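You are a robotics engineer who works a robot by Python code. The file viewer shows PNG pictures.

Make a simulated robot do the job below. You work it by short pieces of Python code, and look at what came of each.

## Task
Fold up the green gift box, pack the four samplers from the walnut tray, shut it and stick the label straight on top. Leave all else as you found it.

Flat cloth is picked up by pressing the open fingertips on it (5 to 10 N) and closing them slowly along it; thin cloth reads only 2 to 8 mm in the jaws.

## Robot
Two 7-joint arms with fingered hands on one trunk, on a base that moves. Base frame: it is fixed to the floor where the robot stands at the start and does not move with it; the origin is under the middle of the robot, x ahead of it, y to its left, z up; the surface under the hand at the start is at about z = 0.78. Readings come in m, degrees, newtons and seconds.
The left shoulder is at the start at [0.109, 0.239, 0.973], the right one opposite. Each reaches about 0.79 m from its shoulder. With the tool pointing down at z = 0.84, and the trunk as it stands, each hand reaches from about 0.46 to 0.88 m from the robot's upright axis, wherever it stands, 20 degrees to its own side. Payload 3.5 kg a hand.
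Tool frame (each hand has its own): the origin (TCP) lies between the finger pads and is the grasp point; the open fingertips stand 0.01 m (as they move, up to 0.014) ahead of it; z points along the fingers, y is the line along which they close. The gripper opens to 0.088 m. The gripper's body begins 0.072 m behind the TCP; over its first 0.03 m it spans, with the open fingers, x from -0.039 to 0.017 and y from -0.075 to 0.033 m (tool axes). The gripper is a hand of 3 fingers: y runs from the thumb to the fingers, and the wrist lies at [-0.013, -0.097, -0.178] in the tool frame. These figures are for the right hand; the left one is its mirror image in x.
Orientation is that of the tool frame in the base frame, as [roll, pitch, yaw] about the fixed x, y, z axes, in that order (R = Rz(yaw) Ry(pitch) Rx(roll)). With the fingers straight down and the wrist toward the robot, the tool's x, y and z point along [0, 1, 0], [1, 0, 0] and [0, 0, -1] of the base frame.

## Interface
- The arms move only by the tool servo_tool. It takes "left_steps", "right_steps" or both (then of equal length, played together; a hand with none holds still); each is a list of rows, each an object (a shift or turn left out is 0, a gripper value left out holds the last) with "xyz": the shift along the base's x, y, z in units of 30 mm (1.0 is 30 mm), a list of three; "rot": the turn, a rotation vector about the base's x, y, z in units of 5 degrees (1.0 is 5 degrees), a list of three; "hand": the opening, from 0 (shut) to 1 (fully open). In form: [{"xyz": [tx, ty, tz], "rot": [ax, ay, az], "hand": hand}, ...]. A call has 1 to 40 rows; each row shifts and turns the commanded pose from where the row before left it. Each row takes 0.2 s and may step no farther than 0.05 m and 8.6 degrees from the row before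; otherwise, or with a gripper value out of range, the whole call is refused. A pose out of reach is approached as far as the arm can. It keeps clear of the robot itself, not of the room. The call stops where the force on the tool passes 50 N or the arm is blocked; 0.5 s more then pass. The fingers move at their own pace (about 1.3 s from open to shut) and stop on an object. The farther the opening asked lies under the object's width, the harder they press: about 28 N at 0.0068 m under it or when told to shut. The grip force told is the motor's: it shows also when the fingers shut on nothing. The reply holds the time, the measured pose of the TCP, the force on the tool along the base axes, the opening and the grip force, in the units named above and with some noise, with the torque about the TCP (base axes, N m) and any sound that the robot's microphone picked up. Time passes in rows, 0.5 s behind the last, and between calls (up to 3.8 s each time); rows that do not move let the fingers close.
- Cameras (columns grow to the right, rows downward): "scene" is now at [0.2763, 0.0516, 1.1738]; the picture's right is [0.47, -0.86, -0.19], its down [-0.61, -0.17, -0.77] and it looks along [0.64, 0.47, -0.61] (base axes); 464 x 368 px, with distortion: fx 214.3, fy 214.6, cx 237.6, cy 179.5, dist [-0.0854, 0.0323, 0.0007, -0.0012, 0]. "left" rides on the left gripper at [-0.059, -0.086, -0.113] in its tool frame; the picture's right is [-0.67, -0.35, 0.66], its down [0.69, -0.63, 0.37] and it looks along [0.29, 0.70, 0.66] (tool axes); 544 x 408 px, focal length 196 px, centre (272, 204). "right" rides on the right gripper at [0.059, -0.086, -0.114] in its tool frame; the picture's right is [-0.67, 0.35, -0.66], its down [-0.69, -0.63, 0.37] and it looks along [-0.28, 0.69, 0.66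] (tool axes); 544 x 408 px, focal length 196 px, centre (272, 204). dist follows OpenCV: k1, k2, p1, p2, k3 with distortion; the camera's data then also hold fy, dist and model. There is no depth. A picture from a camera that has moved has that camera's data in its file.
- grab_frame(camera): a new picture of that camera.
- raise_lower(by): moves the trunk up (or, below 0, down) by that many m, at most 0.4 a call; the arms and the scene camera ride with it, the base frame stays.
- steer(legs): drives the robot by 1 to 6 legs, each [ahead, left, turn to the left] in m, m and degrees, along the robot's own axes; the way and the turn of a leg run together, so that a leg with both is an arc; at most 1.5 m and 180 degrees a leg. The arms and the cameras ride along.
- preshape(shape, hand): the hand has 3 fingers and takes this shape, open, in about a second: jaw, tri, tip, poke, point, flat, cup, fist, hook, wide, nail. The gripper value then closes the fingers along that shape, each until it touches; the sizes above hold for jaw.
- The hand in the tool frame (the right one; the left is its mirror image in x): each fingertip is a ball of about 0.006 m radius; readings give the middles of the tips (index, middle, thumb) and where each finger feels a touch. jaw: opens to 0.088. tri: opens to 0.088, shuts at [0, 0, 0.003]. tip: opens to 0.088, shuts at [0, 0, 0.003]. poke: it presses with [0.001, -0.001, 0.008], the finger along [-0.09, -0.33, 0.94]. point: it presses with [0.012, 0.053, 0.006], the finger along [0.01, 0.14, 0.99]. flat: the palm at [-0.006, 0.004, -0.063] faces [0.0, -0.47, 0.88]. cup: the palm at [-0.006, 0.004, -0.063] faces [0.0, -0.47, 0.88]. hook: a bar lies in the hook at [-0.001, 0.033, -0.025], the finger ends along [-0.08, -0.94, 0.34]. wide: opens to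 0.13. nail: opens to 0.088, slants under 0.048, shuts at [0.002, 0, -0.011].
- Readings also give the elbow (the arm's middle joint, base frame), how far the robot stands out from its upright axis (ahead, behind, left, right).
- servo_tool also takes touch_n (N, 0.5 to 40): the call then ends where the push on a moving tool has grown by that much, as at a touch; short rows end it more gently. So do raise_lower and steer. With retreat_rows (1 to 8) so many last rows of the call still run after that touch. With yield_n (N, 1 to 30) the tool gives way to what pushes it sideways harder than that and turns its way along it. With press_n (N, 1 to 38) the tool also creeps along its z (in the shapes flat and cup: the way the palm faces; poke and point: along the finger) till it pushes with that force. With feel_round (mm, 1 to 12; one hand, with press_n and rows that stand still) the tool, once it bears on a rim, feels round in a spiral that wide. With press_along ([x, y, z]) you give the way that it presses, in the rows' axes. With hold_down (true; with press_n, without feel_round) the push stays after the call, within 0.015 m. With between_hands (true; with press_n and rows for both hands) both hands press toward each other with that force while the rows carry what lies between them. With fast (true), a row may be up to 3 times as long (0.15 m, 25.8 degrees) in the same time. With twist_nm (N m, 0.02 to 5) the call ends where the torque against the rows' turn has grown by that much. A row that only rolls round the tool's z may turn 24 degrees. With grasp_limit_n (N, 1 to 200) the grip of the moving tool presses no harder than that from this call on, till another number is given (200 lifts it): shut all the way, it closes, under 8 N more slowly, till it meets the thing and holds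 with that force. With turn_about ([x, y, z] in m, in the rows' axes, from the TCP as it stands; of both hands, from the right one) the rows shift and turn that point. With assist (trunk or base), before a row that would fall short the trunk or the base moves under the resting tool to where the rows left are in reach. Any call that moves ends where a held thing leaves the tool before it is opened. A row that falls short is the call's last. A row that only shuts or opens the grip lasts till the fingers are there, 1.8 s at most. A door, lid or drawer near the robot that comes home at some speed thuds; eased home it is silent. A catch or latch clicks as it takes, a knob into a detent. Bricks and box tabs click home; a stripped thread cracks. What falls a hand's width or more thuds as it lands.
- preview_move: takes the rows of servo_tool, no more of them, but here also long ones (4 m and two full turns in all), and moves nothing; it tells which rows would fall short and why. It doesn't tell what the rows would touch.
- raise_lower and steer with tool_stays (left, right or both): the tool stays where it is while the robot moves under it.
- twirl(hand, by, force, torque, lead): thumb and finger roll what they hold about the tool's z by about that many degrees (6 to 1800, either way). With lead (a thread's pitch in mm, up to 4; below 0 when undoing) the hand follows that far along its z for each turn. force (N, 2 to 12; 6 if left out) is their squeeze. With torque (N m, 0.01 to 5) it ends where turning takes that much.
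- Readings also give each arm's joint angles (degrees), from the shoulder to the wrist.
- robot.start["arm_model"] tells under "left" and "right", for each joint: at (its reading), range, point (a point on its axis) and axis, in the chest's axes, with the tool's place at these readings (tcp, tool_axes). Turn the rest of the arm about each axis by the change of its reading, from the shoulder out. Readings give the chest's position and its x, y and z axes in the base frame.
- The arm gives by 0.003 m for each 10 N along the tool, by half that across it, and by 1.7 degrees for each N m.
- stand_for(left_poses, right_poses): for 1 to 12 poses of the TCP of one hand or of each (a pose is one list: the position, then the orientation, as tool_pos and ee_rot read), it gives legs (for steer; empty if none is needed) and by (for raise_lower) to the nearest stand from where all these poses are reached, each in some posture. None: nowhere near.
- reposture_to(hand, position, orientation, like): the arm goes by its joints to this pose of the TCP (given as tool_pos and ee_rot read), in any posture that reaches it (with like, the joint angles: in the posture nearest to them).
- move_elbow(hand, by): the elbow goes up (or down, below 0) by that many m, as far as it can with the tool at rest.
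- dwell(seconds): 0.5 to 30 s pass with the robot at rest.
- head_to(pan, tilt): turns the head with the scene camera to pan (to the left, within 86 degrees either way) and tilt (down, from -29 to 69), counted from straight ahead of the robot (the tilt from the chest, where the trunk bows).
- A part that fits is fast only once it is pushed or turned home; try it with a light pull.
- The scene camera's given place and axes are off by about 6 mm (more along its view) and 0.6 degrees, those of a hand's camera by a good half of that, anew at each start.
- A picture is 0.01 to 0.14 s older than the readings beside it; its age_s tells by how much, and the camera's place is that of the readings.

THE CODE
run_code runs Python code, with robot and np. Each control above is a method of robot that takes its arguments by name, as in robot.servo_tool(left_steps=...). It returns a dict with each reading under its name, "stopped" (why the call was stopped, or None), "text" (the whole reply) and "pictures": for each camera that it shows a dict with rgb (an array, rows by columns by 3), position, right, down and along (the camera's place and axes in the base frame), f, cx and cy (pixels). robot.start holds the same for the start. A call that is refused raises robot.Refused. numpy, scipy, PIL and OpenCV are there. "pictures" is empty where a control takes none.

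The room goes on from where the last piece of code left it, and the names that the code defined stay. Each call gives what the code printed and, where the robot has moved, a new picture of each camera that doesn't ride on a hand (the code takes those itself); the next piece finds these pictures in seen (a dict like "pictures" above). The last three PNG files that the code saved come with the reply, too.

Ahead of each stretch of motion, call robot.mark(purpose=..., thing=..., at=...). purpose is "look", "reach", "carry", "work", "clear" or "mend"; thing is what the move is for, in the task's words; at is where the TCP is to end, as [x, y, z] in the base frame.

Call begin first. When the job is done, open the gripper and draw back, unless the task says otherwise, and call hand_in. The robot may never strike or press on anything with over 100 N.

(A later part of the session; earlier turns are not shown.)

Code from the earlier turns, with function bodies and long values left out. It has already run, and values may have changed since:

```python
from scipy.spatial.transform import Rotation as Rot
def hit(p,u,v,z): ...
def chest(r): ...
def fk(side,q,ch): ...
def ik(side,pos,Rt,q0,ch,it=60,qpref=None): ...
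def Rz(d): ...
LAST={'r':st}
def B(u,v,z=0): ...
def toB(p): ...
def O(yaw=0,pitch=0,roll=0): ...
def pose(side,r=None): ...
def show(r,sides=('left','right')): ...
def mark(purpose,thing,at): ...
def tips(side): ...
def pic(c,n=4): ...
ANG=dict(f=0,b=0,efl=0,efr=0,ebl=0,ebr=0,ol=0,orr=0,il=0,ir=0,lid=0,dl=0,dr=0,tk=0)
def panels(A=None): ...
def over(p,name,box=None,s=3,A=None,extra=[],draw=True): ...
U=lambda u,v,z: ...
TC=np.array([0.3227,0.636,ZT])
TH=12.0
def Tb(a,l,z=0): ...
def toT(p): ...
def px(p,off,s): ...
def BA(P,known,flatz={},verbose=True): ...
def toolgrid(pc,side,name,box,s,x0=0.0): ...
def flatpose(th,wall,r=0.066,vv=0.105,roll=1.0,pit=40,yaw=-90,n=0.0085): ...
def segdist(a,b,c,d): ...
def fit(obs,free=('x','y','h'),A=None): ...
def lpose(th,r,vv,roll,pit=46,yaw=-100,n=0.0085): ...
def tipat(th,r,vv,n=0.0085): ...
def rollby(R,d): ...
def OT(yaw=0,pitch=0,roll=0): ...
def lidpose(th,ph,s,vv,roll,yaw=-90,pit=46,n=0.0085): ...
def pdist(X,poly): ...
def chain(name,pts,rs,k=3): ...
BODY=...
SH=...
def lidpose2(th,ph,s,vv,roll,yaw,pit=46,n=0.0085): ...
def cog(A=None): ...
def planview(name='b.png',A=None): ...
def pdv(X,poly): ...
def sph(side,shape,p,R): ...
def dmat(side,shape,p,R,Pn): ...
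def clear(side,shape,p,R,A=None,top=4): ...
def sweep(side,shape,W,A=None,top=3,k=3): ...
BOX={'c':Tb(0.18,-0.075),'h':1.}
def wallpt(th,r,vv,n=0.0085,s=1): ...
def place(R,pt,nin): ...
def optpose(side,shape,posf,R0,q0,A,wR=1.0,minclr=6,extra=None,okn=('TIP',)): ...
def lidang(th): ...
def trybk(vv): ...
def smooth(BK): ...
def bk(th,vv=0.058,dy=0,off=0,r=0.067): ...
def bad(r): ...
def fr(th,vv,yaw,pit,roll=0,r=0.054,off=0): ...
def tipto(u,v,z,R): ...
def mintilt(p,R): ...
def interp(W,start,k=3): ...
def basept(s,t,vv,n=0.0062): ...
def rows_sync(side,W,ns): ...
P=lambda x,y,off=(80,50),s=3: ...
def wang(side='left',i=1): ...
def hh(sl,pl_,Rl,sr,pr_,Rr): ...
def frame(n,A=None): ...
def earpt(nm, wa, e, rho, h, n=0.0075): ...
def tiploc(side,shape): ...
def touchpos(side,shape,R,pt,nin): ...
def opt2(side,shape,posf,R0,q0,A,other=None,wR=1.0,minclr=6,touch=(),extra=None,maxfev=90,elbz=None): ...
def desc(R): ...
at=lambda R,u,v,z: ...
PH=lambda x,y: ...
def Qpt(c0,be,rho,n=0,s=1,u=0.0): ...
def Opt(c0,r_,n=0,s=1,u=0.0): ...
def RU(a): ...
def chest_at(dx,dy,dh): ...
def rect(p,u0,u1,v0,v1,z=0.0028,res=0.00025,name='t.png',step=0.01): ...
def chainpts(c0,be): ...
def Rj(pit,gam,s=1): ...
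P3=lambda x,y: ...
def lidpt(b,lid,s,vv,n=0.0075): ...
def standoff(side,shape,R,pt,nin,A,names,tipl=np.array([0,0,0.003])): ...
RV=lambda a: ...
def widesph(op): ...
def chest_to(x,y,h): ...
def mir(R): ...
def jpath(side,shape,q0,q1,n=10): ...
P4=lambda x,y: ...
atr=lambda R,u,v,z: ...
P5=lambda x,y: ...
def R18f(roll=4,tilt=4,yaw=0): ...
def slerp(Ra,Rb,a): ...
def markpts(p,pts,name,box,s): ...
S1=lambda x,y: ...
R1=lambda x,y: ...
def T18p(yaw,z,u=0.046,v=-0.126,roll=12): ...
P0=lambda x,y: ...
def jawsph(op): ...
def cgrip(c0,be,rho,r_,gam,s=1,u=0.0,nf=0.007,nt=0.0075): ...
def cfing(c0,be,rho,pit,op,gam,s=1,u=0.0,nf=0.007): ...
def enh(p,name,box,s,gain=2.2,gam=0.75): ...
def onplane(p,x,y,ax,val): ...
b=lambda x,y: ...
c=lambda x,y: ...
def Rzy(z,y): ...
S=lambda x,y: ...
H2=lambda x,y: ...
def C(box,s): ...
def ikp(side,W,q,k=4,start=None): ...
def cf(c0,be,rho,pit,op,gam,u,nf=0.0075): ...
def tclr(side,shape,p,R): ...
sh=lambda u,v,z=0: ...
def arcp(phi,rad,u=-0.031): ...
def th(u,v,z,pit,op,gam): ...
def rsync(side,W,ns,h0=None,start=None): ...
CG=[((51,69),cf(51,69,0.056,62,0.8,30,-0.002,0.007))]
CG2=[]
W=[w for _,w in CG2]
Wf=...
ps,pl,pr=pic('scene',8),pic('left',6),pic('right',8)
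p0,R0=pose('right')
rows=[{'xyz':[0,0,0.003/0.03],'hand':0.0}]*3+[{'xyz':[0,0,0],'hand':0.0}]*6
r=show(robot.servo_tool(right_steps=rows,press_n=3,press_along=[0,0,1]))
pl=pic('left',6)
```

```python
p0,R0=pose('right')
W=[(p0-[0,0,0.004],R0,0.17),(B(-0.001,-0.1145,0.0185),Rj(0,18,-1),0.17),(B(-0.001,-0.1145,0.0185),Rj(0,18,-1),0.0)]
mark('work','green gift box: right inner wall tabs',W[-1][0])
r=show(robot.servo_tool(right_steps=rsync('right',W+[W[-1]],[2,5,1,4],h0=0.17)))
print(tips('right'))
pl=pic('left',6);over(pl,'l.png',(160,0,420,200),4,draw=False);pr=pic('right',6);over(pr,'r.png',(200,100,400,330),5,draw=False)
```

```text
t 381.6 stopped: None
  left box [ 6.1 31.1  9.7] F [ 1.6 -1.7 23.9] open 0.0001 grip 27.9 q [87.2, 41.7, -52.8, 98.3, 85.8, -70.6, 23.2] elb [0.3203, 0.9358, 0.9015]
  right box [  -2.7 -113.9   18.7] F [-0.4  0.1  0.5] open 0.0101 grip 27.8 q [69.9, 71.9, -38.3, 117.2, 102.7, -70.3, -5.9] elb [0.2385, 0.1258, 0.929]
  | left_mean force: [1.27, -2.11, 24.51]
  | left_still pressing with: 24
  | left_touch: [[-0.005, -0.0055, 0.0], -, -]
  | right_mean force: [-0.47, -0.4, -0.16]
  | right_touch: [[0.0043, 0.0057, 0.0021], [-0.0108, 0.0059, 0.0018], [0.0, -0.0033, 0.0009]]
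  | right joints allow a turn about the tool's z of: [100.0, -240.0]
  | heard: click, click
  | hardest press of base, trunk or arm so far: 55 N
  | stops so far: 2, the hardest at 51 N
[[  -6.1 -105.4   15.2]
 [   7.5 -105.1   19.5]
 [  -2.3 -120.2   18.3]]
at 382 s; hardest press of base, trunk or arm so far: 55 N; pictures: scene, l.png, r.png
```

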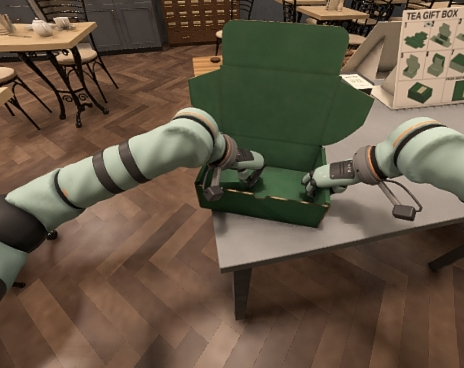

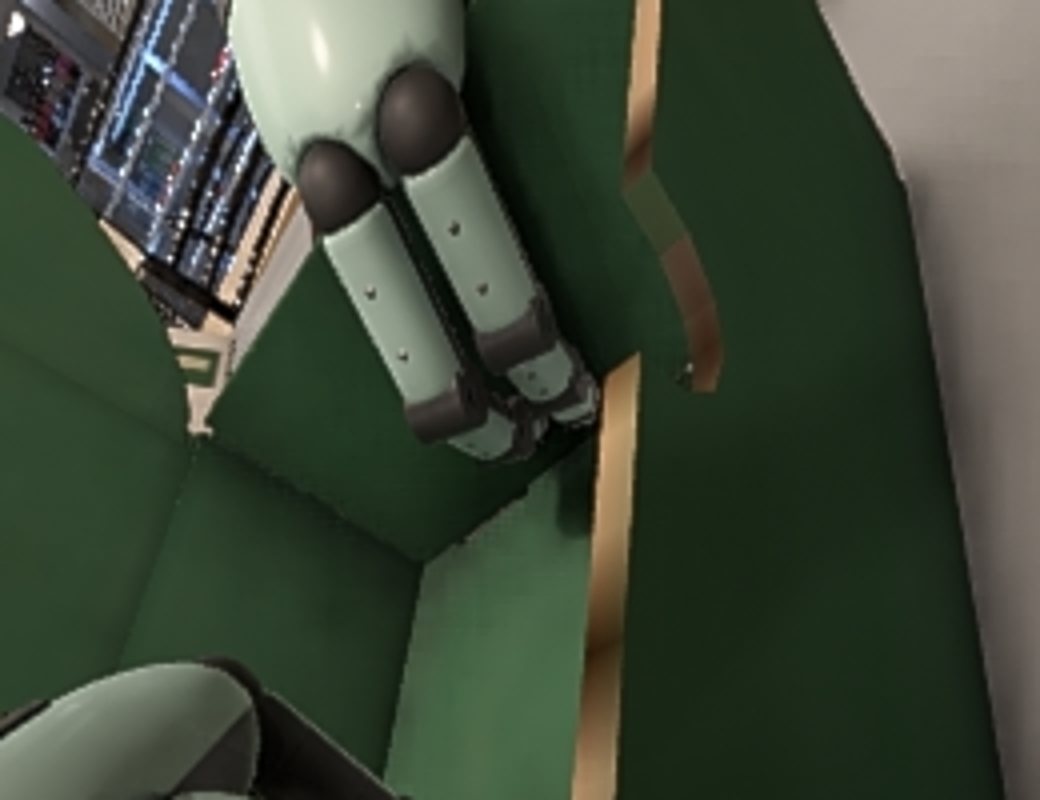

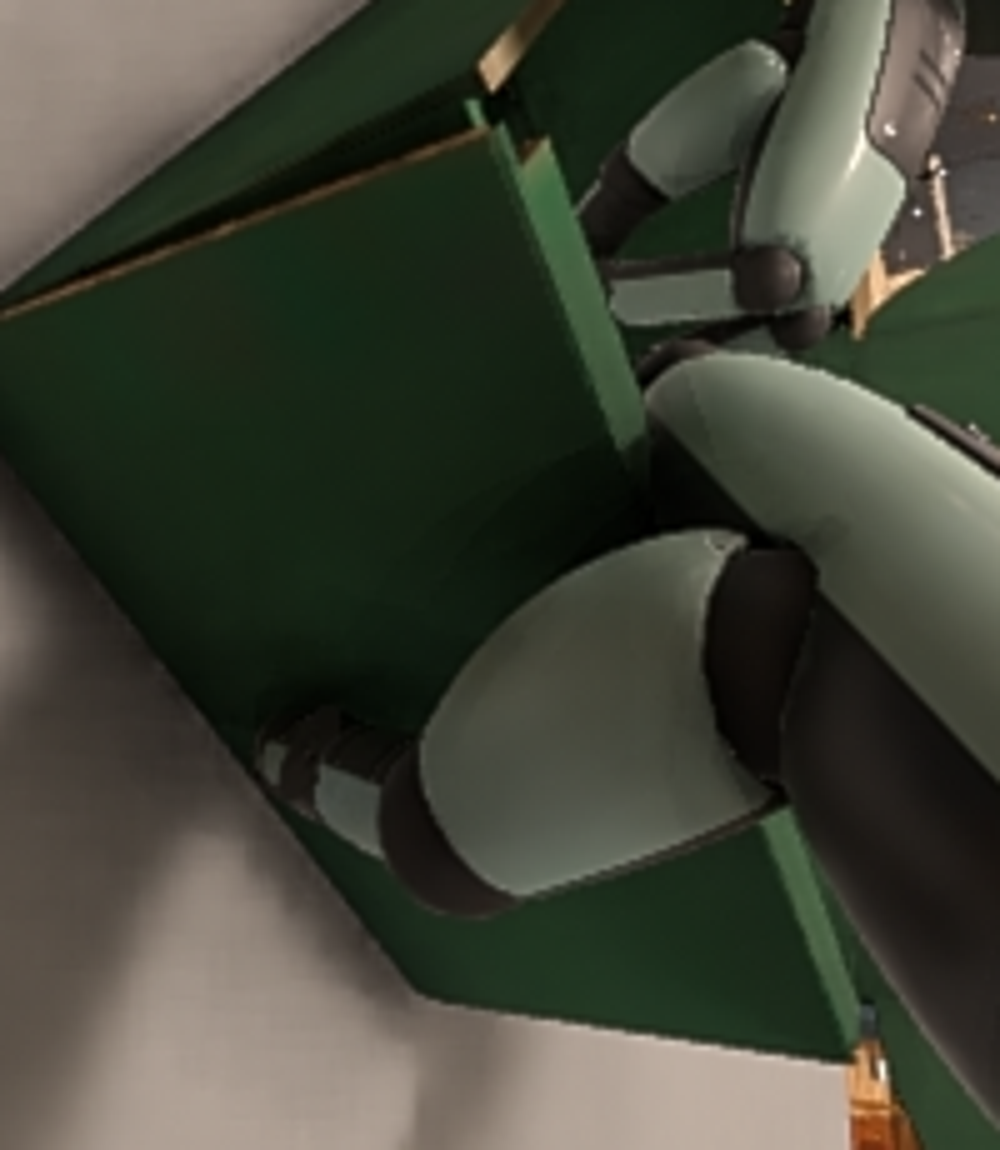

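```python
p0,R0=pose('right')
mark('work','green gift box: right inner wall tabs',p0-[0,0,0.003])
r=show(robot.servo_tool(right_steps=[{'xyz':[0,0,0],'hand':0.0}]*6,press_n=30,press_along=[0,0,-1]))
ps=pic('scene',8);pr=pic('right',6)
over(ps,'s.png',(364,90,464,200),8,draw=False);over(pr,'r.png',(200,100,400,330),5,draw=False)
print([ (x,y,np.round(toT(hit(ps,x,y,0.792)),3)) for x,y in [(436,142),(463,137),(463,166)]])
print(r['robot x, y, heading'],np.round(toT(np.r_[r['robot x, y, heading'][:2],0.78]),3))
```

```text
t 383.0 stopped: None
  left box [ 5.9 31.3  9.7] F [ 4.4 -2.7 24.9] open 0.0001 grip 28.2 q [87.0, 41.4, -52.8, 97.7, 85.8, -70.3, 22.6] elb [0.3218, 0.9341, 0.8998]
  right box [  -3.  -114.5   18. ] F [ 2.3 -2.7 30.5] open 0.0103 grip 28.0 q [69.3, 71.5, -38.5, 116.7, 102.1, -69.7, -6.2] elb [0.2364, 0.1284, 0.9226]
  | left_mean force: [4.24, -3.43, 23.51]
  | left_still pressing with: 24
  | left_touch: [[-0.0043, -0.0057, 0.0004], -, -]
  | right_mean force: [0.83, -2.38, 22.15]
  | right_touch: [[0.0041, 0.0052, 0.0022], [-0.0101, 0.0052, 0.0012], [-0.002, -0.0036, -0.0004]]
  | right joints allow a turn about the tool's z of: [100.0, -240.0]
  | hardest press of base, trunk or arm so far: 55 N
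  | stops so far: 2, the hardest at 51 N
[(436, 142, array([ 0.22 , -0.665,  0.012])), (463, 137, array([ 0.226, -0.769,  0.012])), (463, 166, array([ 0.12 , -0.651,  0.012]))]
[-0.0877, 0.5954, 0.8] [-0.41   0.046  0.   ]
at 383 s; hardest press of base, trunk or arm so far: 55 N; pictures: scene, s.png, r.png
```

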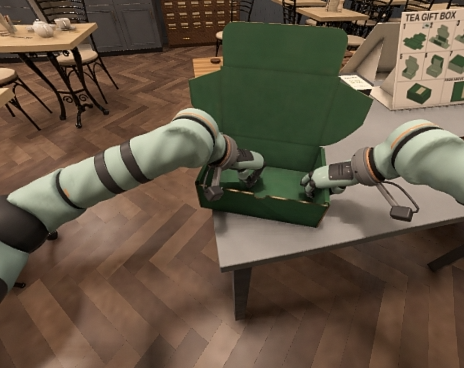

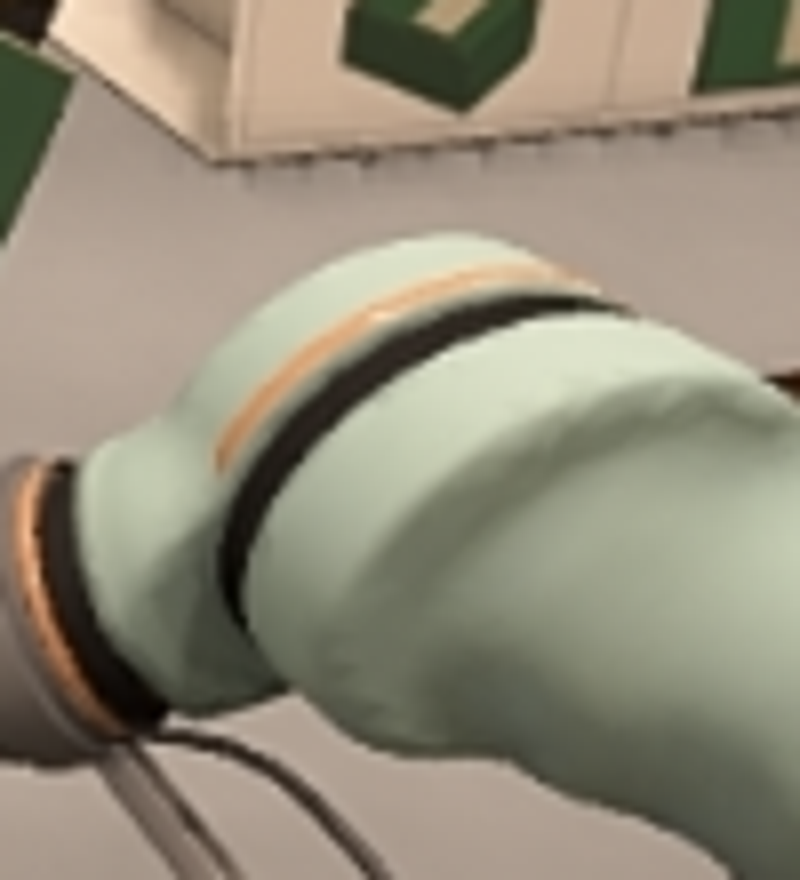

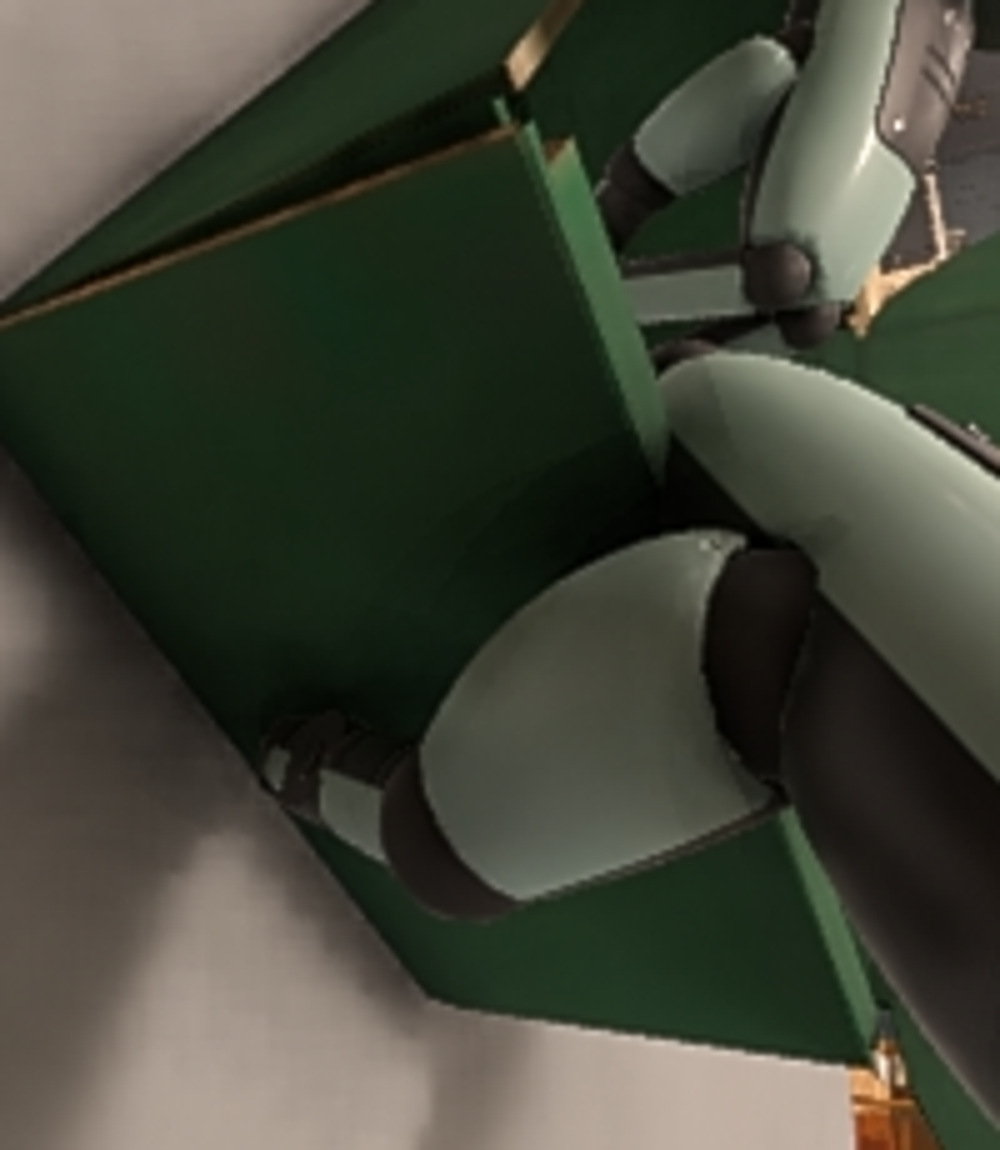

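```python
import inspect
import dis
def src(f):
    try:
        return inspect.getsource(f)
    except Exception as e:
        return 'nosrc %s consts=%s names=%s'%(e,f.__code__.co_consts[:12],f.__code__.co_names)
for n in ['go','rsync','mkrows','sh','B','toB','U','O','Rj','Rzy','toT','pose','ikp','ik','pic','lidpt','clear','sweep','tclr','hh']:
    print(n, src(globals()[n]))
print(robot.start['arm_model']['left'])
```

```text
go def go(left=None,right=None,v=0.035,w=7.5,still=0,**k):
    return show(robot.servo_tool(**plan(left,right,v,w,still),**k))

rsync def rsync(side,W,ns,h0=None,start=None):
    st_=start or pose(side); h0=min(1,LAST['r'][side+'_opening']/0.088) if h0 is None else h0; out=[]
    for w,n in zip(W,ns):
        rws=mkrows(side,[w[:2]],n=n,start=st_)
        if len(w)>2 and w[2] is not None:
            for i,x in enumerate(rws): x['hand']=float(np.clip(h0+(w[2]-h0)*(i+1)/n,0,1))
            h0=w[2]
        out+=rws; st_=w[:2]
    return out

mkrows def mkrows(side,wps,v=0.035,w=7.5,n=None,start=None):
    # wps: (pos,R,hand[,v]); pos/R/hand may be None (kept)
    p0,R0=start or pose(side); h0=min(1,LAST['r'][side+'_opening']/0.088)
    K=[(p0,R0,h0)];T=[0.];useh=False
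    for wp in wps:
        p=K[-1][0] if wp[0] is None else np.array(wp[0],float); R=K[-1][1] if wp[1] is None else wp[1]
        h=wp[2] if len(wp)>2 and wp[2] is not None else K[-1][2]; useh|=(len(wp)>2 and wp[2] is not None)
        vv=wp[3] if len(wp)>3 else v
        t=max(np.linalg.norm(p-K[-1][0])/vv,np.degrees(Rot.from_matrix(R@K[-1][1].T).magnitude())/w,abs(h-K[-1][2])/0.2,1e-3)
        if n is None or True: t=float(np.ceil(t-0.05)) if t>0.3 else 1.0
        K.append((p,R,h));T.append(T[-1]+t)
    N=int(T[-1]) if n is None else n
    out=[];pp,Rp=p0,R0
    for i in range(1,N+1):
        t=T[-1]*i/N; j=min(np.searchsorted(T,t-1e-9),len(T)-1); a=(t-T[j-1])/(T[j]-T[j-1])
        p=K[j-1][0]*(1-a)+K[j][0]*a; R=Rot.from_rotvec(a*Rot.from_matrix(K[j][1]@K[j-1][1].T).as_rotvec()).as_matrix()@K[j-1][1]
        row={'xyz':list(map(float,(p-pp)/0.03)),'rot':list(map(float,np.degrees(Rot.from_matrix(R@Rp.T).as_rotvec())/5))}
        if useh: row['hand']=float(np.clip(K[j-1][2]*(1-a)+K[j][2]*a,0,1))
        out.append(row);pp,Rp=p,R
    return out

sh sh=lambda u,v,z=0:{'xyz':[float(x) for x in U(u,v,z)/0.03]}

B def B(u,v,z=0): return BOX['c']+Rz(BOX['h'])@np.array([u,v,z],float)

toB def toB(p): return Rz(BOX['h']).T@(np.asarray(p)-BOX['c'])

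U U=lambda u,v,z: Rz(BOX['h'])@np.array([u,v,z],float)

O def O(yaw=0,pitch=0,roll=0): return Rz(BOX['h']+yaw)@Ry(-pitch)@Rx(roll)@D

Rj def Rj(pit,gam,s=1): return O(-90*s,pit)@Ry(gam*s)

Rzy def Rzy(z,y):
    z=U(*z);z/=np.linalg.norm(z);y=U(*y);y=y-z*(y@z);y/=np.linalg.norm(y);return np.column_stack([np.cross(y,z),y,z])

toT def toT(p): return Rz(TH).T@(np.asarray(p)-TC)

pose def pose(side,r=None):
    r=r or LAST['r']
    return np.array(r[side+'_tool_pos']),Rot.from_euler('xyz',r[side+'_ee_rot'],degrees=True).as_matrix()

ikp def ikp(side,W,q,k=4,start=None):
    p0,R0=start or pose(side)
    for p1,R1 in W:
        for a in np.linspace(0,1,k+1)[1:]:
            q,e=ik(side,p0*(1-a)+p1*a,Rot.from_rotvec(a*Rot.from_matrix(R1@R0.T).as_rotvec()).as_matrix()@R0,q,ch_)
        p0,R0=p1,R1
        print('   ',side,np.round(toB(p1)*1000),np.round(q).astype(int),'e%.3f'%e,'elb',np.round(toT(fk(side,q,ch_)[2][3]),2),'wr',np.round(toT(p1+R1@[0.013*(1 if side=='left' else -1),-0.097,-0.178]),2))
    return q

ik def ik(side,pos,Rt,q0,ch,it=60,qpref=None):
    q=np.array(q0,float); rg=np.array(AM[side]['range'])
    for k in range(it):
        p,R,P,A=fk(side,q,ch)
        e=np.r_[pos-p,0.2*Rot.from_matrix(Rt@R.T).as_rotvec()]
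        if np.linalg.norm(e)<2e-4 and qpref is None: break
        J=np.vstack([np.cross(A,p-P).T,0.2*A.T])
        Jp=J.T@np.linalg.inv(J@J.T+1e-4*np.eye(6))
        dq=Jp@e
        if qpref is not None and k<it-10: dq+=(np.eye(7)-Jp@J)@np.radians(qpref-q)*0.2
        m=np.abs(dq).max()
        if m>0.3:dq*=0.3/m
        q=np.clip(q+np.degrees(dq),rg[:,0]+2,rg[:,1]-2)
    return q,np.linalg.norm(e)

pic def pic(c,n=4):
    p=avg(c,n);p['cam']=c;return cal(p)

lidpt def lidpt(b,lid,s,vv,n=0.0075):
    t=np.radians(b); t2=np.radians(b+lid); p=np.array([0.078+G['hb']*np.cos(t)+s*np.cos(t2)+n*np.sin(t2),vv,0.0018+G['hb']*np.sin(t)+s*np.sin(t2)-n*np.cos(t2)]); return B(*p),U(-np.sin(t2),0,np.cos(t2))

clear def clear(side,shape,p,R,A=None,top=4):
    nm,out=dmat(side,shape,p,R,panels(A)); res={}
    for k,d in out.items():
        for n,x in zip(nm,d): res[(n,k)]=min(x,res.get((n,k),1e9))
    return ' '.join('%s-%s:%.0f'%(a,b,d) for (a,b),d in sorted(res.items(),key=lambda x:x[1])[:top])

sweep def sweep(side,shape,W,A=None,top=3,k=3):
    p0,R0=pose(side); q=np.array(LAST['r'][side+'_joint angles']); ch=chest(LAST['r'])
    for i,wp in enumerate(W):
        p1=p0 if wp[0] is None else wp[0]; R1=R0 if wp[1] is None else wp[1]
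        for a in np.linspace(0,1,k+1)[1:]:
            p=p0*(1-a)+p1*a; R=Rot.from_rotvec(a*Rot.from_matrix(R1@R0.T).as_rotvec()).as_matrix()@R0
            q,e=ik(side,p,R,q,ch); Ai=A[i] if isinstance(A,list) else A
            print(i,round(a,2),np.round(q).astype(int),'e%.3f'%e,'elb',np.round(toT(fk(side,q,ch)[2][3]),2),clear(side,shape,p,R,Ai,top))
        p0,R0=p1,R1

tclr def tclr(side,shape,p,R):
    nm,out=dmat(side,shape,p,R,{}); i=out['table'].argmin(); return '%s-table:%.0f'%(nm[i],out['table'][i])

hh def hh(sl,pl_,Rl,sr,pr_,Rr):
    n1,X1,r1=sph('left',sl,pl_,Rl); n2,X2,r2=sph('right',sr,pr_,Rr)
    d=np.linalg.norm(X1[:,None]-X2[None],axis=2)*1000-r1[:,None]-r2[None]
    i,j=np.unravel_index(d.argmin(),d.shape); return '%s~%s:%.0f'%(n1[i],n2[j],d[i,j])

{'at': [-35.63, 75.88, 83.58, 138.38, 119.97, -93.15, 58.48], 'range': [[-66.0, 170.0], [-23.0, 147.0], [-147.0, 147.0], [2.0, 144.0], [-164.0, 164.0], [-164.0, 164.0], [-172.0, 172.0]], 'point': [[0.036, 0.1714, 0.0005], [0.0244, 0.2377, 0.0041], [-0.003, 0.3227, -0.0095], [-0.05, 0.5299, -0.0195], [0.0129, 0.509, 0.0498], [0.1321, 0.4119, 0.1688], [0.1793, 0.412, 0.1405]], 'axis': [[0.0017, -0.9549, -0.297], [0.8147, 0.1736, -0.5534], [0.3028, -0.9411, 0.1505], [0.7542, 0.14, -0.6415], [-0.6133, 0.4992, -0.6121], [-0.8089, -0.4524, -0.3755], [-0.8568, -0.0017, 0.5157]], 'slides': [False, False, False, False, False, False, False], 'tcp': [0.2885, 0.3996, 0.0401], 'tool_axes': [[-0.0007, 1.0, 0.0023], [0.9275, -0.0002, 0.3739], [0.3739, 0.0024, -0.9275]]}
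at 383 s; hardest press of base, trunk or arm so far: 55 N; pictures: none, as the robot has not moved
```

```python
ps=pic('scene');pl=pic('left');pr=pic('right')
over(ps,'s.png',s=2,draw=False);over(pl,'l.png',s=2,draw=False);over(pr,'r.png',s=2,draw=False)
```

```text
at 383 s; hardest press of base, trunk or arm so far: 55 N; pictures: s.png, l.png, r.png
```

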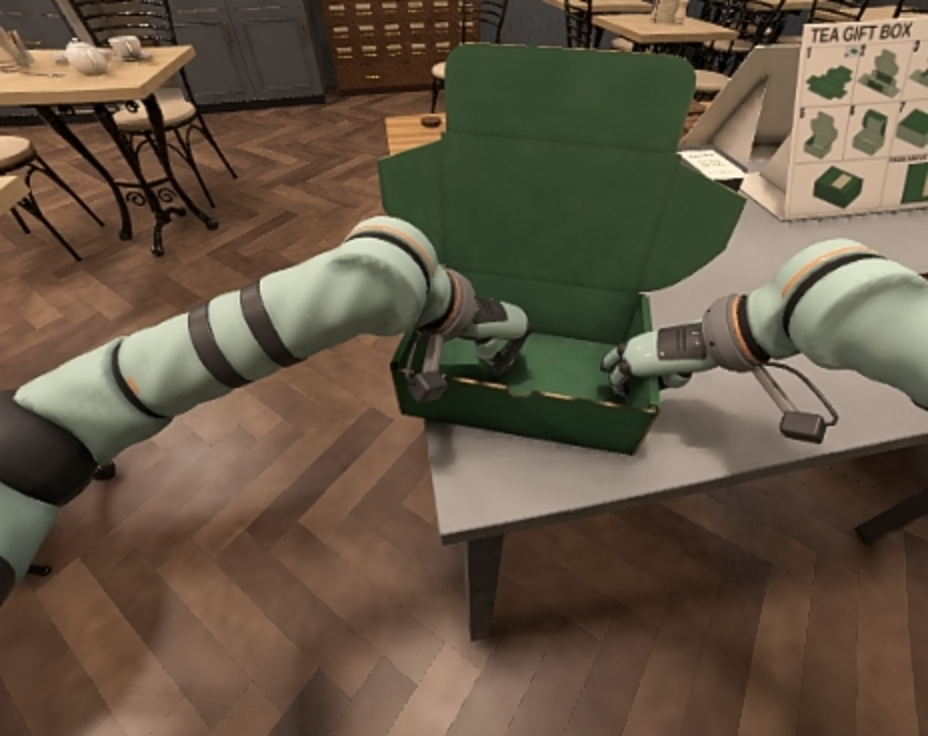

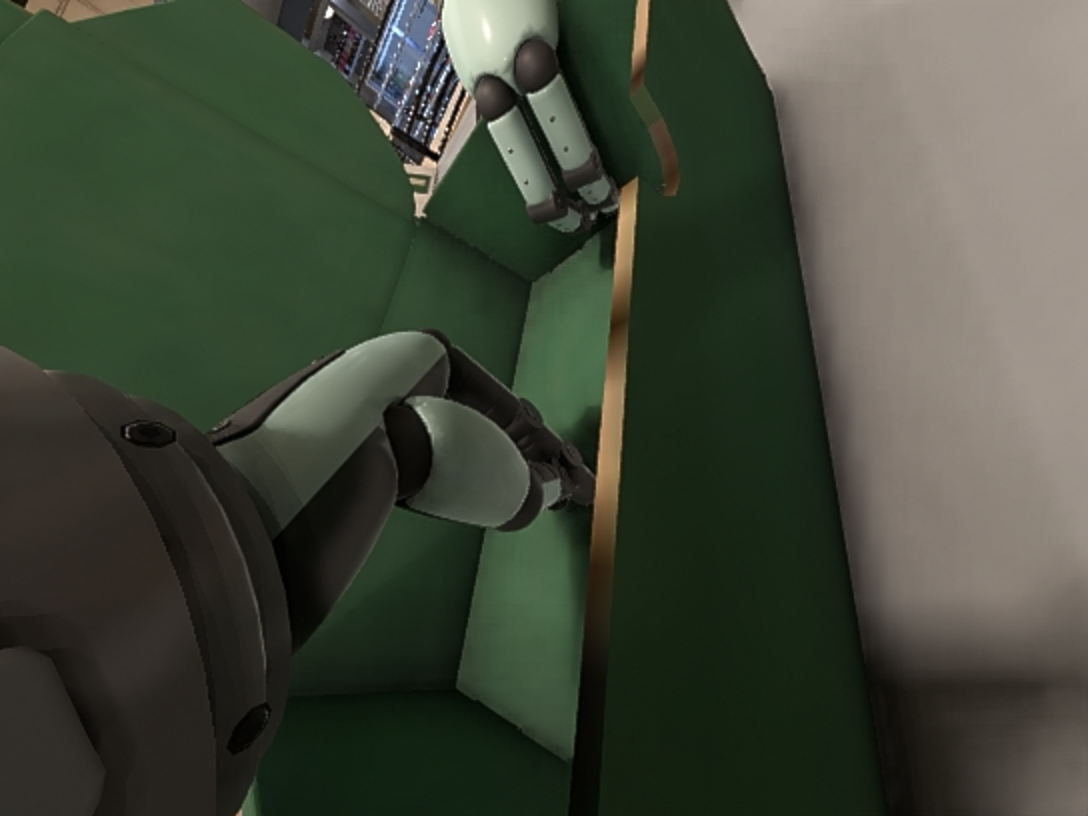

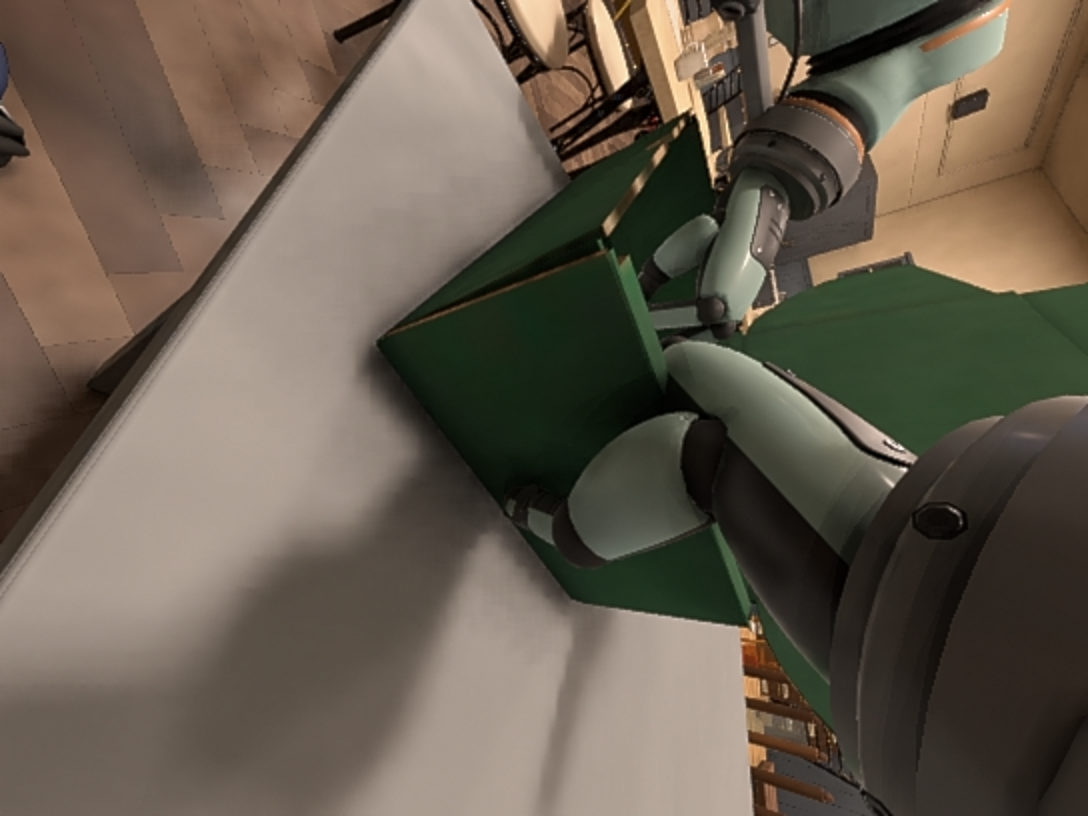

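```python
ch_=chest(LAST['r']); print(ch_)
BOX0=dict(c=BOX['c'].copy(),h=BOX['h'])
def lf(th):
    t=np.radians(th); return np.array([0.078,0,0.079]),np.array([-np.sin(t),0,np.cos(t)]),np.array([-np.cos(t),0,-np.sin(t)])
VV=np.array([0,1.,0])
def flappose(sg,th,al,alh,s=0.100,d=0.048,phi=45,back=0):
    H,S,N=lf(th); a=np.radians(al); ah=np.radians(alh); f=np.radians(phi)
    P=H+s*S+sg*0.111*VV+d*(sg*np.cos(a)*VV+np.sin(a)*N)
    dh=sg*np.cos(ah)*VV+np.sin(ah)*N; m=np.cos(ah)*N-sg*np.sin(ah)*VV
    z=-(np.cos(f)*dh+np.sin(f)*S)
    return B(*(P-back*z)),Rzy(z,m)
r=LAST['r']; rb=np.array(r['robot x, y, heading'])
def hyp(dx,dy):
    BOX['c']=np.r_[rb[:2],0.781]+Rz(rb[2])@[dx,dy,0]; BOX['h']=rb[2]
def track(side,W,q,start=None,k=4,pr_=True):
    p0,R0=start or pose(side); out=[]
    for p1,R1 in W:
        for a in np.linspace(0,1,k+1)[1:]:
            q,e=ik(side,p0*(1-a)+p1*a,Rot.from_rotvec(a*Rot.from_matrix(R1@R0.T).as_rotvec()).as_matrix()@R0,q,ch_)
        p0,R0=p1,R1; P=fk(side,q,ch_)[2]
        if pr_: print('  ',side[0],np.round(toB(p1)*1000),np.round(q).astype(int),'e%.3f'%e,'elbB',np.round(toB(P[3])*1000),'wrB',np.round(toB(P[5])*1000))
    return q
for dx in (0.50,0.545):
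    hyp(dx,0); print(dx)
    W=[flappose(1,0,0,30,back=0.05),flappose(1,0,0,30),flappose(1,0,45,55),flappose(1,0,95,90),flappose(1,22,95,90),flappose(1,45,95,90),flappose(1,45,95,90,back=0.06)]
    track('left',W,np.array(r['left_joint angles']),k=8)
BOX.update(c=BOX0['c'].copy(),h=BOX0['h'])
```

```text
(array([-0.0108,  0.5959,  0.9783]), array([[ 0.9297, -0.0171,  0.3679],
       [ 0.0161,  0.9999,  0.0058],
       [-0.3679,  0.0006,  0.9299]]))
0.5
   l [ 60. 190. 214.] [  86   61  -18   79  162 -132  -62] e0.072 elbB [-130.  422.  178.] wrB [ 84. 344. 353.]
   l [ 78. 159. 179.] [  83   51  -14   79  162 -132  -62] e0.023 elbB [-112.  390.  142.] wrB [103. 309. 314.]
   l [ 44. 145. 179.] [  71   52   -3  107  138 -109  -45] e0.000 elbB [-142.  414.   99.] wrB [  4. 291. 314.]
   l [ 30. 107. 179.] [  76   54  -14  128  102 -100    0] e0.000 elbB [-133.  412.  122.] wrB [-87. 204. 314.]
   l [ -4. 107. 154.] [ 56  44  -9 142  74 -98 -11] e0.044 elbB [-177.  399.   23.] wrB [-131.  208.  232.]
   l [-27. 107. 116.] [ 21  13  -8 142  45 -71 -71] e0.111 elbB [-354.  294. -112.] wrB [-162.  203.   81.]
   l [-87. 107. 116.] [ -14  -21  -20  142   58  -87 -107] e0.237 elbB [-521.  121.  -62.] wrB [-245.  149.   13.]
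0.545
   l [ 60. 190. 214.] [  93   55  -21   63  162 -141  -62] e0.076 elbB [-151.  389.  194.] wrB [ 84. 345. 353.]
   l [ 78. 159. 179.] [  90   45  -14   62  162 -142  -63] e0.023 elbB [-135.  355.  161.] wrB [103. 309. 314.]
   l [ 44. 145. 179.] [  75   45   -2   96  136 -117  -46] e0.000 elbB [-164.  380.   98.] wrB [  4. 291. 314.]
   l [ 30. 107. 179.] [  76   44  -10  119   99 -107   -7] e0.000 elbB [-162.  374.   95.] wrB [-87. 204. 314.]
   l [ -4. 107. 154.] [ 57  36  -6 139  73 -98 -22] e0.000 elbB [-214.  367.    4.] wrB [-163.  204.  235.]
   l [-27. 107. 116.] [ 31  23  -9 142  42 -64 -63] e0.031 elbB [-339.  337.  -89.] wrB [-190.  204.  118.]
   l [-87. 107. 116.] [ 16   3  -7 142  49 -77 -80] e0.139 elbB [-434.  245. -119.] wrB [-219.  195.   65.]
at 383 s; hardest press of base, trunk or arm so far: 55 N; pictures: none, as the robot has not moved
```

```python
pL,RL=pose('left'); pR,RR=pose('right')
print(toB(pL),toB(pR))
WL=[(pL+[0,0,0.05],RL),(B(-0.005,0.045,0.125),RL),(B(-0.055,0.16,0.18),O(-55,10))]
sweep('left','jaw',WL,top=3,k=3)
RR2=Rz(12.2)@RR
track('right',[(pR+[0,0,0.002],RR2)],np.array(r['right_joint angles']))
p=WL[-1][0]; print(Rz(rb[2]).T@(p-np.r_[rb[:2],0]))
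```

```text
[0.0059 0.0313 0.0097] [-0.003  -0.1145  0.018 ]
Traceback (most recent call last):
  File "code47", line 30, in sweep
    print(i,round(a,2),np.round(q).astype(int),'e%.3f'%e,'elb',np.round(toT(fk(side,q,ch)[2][3]),2),clear(side,shape,p,R,Ai,top))
                                                                                                    ~~~~~^^^^^^^^^^^^^^^^^^^^^^^
  File "code47", line 19, in clear
    nm,out=dmat(side,shape,p,R,panels(A)); res={}
           ~~~~^^^^^^^^^^^^^^^^^^^^^^^^^^
  File "code47", line 14, in dmat
    nm,X,rr=sph(side,shape,p,R); out={k:pdv(X,poly)*1000-rr for k,poly in Pn.items() if not k.startswith('slot')}
            ~~~^^^^^^^^^^^^^^^^
  File "code47", line 10, in sph
    sp=(SH[shape] if isinstance(shape,str) else jawsph(shape))+BODY
        ~~^^^^^^^
KeyError: 'jaw'
at 383 s; hardest press of base, trunk or arm so far: 55 N; pictures: none, as the robot has not moved
```

```python
print(SH.keys()); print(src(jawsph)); print(BODY); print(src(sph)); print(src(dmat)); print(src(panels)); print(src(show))
sweep('left',0.0,WL,top=3,k=3)
RR2=Rz(12.2)@RR
track('right',[(pR+[0,0,0.002],RR2)],np.array(r['right_joint angles']))
p=WL[-1][0]; print(Rz(rb[2]).T@(p-np.r_[rb[:2],0]))
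```

```text
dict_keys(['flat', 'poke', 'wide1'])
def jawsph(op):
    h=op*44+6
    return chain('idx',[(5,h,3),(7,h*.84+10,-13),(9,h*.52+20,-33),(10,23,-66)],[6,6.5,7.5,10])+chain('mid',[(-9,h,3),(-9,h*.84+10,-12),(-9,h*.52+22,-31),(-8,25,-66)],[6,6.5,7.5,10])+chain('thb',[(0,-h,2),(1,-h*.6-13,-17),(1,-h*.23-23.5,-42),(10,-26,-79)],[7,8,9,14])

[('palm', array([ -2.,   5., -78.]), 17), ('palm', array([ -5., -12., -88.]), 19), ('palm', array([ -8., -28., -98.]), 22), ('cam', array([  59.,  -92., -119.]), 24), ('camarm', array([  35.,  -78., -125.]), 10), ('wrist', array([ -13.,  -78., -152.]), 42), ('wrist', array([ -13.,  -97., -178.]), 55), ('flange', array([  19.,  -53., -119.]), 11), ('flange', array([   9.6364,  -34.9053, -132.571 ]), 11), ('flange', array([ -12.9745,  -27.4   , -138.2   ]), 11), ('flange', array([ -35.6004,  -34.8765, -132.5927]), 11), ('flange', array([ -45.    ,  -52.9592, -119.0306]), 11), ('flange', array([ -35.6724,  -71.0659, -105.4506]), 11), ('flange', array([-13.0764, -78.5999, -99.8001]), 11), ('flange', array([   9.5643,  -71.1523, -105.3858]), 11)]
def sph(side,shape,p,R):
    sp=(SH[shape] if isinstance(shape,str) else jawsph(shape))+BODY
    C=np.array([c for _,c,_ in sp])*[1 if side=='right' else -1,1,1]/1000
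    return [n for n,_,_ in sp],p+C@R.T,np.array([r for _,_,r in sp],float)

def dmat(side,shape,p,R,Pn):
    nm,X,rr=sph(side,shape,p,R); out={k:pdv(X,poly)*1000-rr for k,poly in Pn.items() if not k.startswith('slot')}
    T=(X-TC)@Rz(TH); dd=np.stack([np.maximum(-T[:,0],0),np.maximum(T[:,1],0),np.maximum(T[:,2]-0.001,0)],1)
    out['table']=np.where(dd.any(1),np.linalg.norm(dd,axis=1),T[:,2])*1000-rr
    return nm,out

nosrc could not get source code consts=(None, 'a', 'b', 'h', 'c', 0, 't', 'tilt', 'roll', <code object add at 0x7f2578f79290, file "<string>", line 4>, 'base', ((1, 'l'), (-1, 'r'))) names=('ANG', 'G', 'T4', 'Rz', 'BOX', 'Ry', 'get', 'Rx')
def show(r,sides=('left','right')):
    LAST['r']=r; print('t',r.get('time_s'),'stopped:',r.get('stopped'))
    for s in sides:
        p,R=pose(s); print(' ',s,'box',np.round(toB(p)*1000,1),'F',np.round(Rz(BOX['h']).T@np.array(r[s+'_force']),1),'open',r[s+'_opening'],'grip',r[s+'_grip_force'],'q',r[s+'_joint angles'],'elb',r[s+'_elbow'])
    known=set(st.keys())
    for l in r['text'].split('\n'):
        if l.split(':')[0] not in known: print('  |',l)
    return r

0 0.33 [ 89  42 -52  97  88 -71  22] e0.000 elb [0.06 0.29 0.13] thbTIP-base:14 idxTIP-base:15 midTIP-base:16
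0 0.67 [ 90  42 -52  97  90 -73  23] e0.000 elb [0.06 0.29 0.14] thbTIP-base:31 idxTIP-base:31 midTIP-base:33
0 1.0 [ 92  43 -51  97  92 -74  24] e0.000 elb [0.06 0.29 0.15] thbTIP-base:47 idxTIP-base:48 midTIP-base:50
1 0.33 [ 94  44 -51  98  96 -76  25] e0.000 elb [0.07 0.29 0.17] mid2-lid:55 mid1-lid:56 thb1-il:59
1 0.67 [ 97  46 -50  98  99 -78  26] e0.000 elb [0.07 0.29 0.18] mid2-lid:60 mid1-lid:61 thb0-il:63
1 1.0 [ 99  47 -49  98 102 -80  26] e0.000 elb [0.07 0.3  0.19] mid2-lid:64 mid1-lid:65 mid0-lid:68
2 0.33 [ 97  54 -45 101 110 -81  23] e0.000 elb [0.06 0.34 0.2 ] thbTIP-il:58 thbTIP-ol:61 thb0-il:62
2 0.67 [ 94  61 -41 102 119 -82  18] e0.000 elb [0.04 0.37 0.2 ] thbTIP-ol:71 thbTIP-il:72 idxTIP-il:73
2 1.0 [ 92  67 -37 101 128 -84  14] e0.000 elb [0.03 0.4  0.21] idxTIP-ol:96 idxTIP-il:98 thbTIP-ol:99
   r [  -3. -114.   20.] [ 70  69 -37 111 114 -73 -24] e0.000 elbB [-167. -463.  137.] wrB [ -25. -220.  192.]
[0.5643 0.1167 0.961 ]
at 383 s; hardest press of base, trunk or arm so far: 55 N; pictures: none, as the robot has not moved
```

```python
WL=[(pL+[0,0,0.05],RL),(B(-0.005,0.05,0.13),RL),(B(-0.07,0.21,0.18),O(-58,10))]
mark('clear','green gift box',WL[-1][0])
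L=rsync('left',WL,[3,3,6],start=(pL-[0,0,0.007],RL))
Rr=[{'xyz':[0,0,0.1]}]*3+[{'xyz':[0,0,0]}]*9
r=show(robot.servo_tool(left_steps=L,right_steps=Rr))
pr=pic('right');over(pr,'r.png',s=2,draw=False)
```

```text
t 385.9 stopped: None
  left box [-70.3 211.8 174.1] F [ 0.4 -0.2  0.5] open 0.0001 grip 27.9 q [86.4, 73.9, -32.4, 101.4, 137.4, -86.2, 4.5] elb [0.2429, 1.0649, 0.987]
  right box [  -1.4 -113.3   17.4] F [-1.7  0.5  9.6] open 0.0102 grip 28.0 q [69.7, 71.9, -38.3, 117.3, 102.4, -70.0, -5.9] elb [0.2385, 0.1268, 0.9296]
  | right_touch: [[0.004, 0.0056, 0.0026], [-0.0096, 0.005, 0.0018], [-0.0005, -0.0045, 0.0023]]
  | left joints allow a turn about the tool's z of: [40.0, -160.0]
  | right joints allow a turn about the tool's z of: [100.0, -240.0]
  | hardest press of base, trunk or arm so far: 55 N
  | stops so far: 2, the hardest at 51 N
at 386 s; hardest press of base, trunk or arm so far: 55 N; pictures: scene, r.png
```

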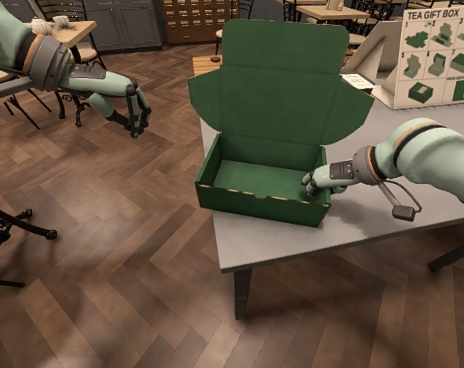

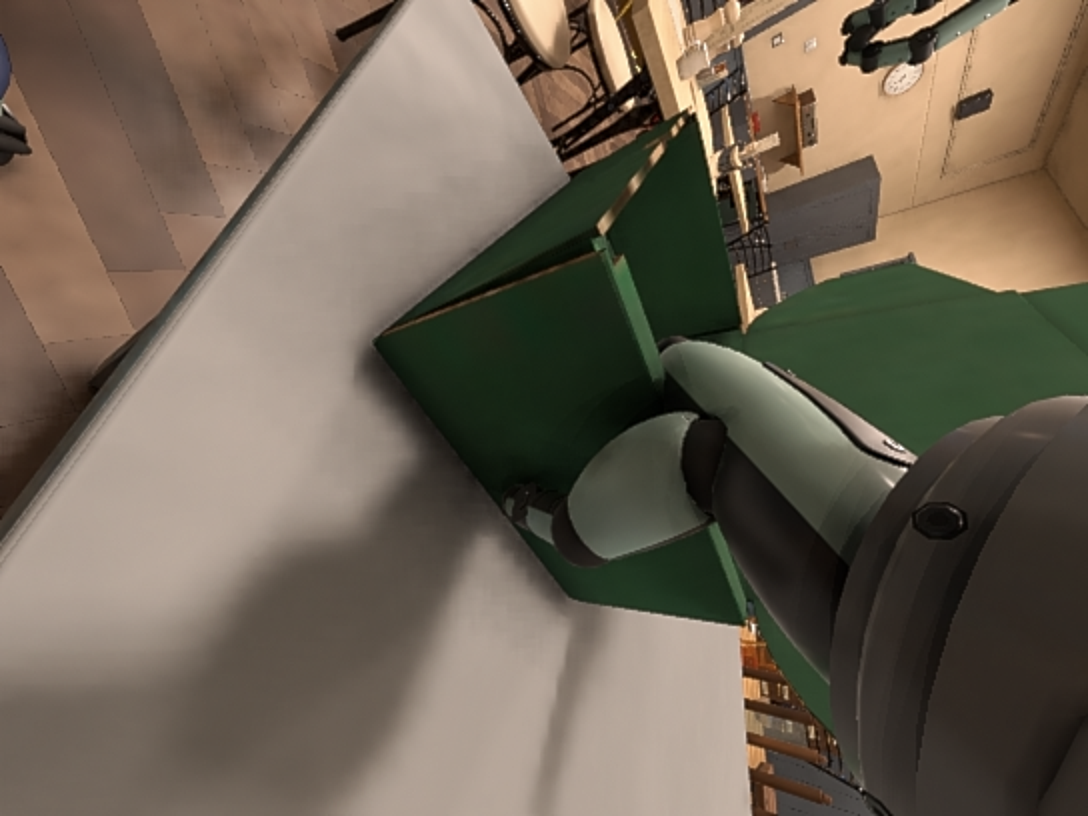

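```python
pR,RR=pose('right')
mark('carry','green gift box',pR+[0,0,0.004])
rows=[{'xyz':[0,0,0.16]},{'xyz':[0,0,0.12],'rot':[0,0,0.3]}]+[{'rot':[0,0,(12.2/5-0.3)/4]}]*4
r=show(robot.servo_tool(right_steps=rows),('right',))
ps=pic('scene');over(ps,'s.png',s=2,draw=False)
```

```text
t 388.3 stopped: None
  right box [  -2.6 -114.4   23.9] F [ 0.1  0.7 -0.3] open 0.0101 grip 28.3 q [69.5, 71.2, -36.4, 113.0, 115.1, -73.3, -23.1] elb [0.2418, 0.1288, 0.9238]
  | right_touch: [[0.0037, 0.0053, 0.0029], [-0.0101, 0.0051, 0.0008], [-0.0001, -0.0034, 0.0005]]
  | right joints allow a turn about the tool's z of: [120.0, -230.0]
  | hardest press of base, trunk or arm so far: 55 N
  | stops so far: 2, the hardest at 51 N
at 388 s; hardest press of base, trunk or arm so far: 55 N; pictures: scene, s.png
```

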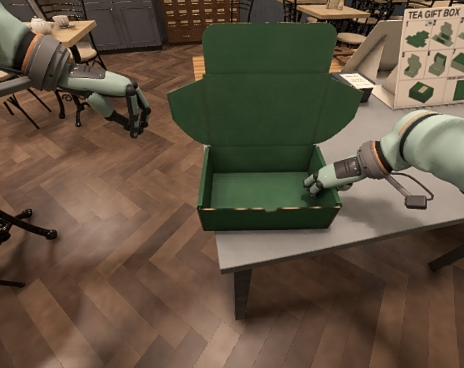

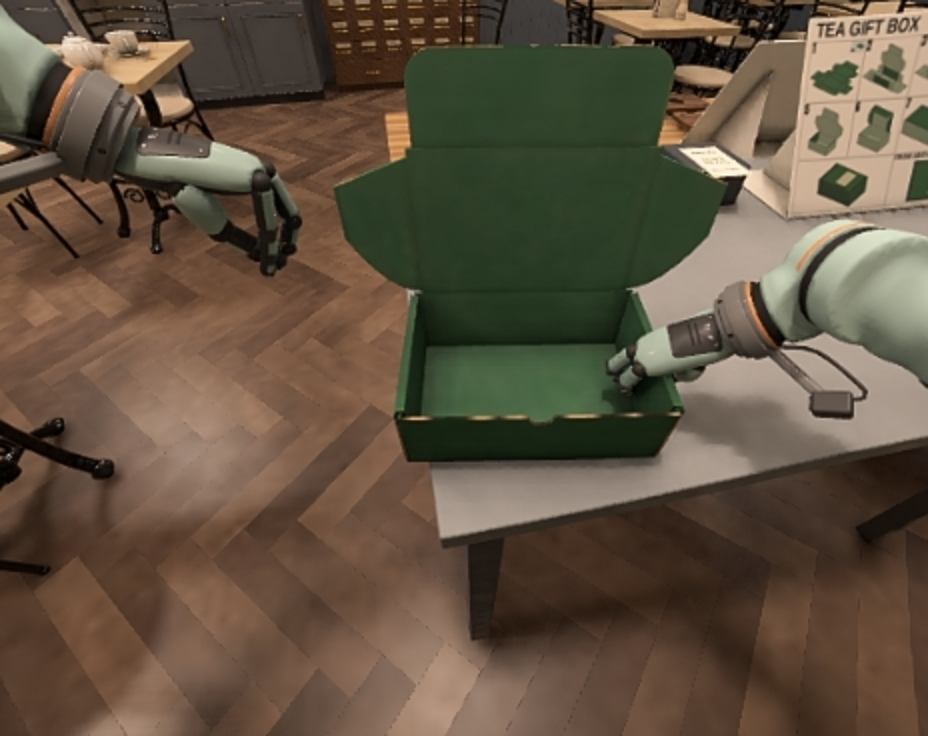

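```python
rb=np.array(r['robot x, y, heading']); print(rb,toT(np.r_[rb[:2],0.781]))
tgt=TC+Rz(TH)@[-0.41,-0.40,0]; dth=TH-rb[2]
d=Rz(rb[2]+dth/2).T@(tgt-np.r_[rb[:2],tgt[2]]); print(d,dth)
pR,RR=pose('right'); rel=Rz(rb[2]).T@(pR-np.r_[rb[:2],0]); endp=np.r_[tgt[:2],0]+Rz(TH)@rel; print(toT(endp))
mark('carry','green gift box',endp)
r=show(robot.steer(legs=[[float(d[0]),float(d[1]),float(dth)]]))
rb=np.array(r['robot x, y, heading']); print(rb,toT(np.r_[rb[:2],0.781]),toT(pose('right')[0]))
ps=pic('scene');over(ps,'s.png',s=2,draw=False)
```

```text
[-0.0877  0.5954  0.8   ] [-0.4099  0.0456  0.001 ]
[ 0.0434 -0.4435  0.    ] 11.2
[ 0.1477 -0.5626  0.0249]
t 391.4 stopped: None
  left box [  49.8 -126.   174.4] F [-0.2  0.5 -0.7] open 0.0001 grip 28.2 q [86.5, 74.1, -32.4, 101.5, 137.5, -86.3, 4.7] elb [0.248, 0.6635, 0.9878]
  right box [ 175.4 -435.9   22.9] F [-0.4  0.2 -0.3] open 0.0101 grip 28.0 q [69.6, 71.2, -36.4, 112.8, 115.2, -73.4, -23.2] elb [0.4117, -0.2551, 0.9222]
  | right_touch: [[0.0044, 0.0046, 0.002], [-0.0085, 0.005, 0.0019], [-0.0008, -0.0036, 0.0013]]
  | hardest press of base, trunk or arm so far: 55 N
  | stops so far: 2, the hardest at 51 N
[-0.0016  0.1432 11.1   ] [-0.4197 -0.4146  0.001 ] [ 0.1415 -0.588   0.0239]
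at 391 s; hardest press of base, trunk or arm so far: 55 N; pictures: scene, s.png
```

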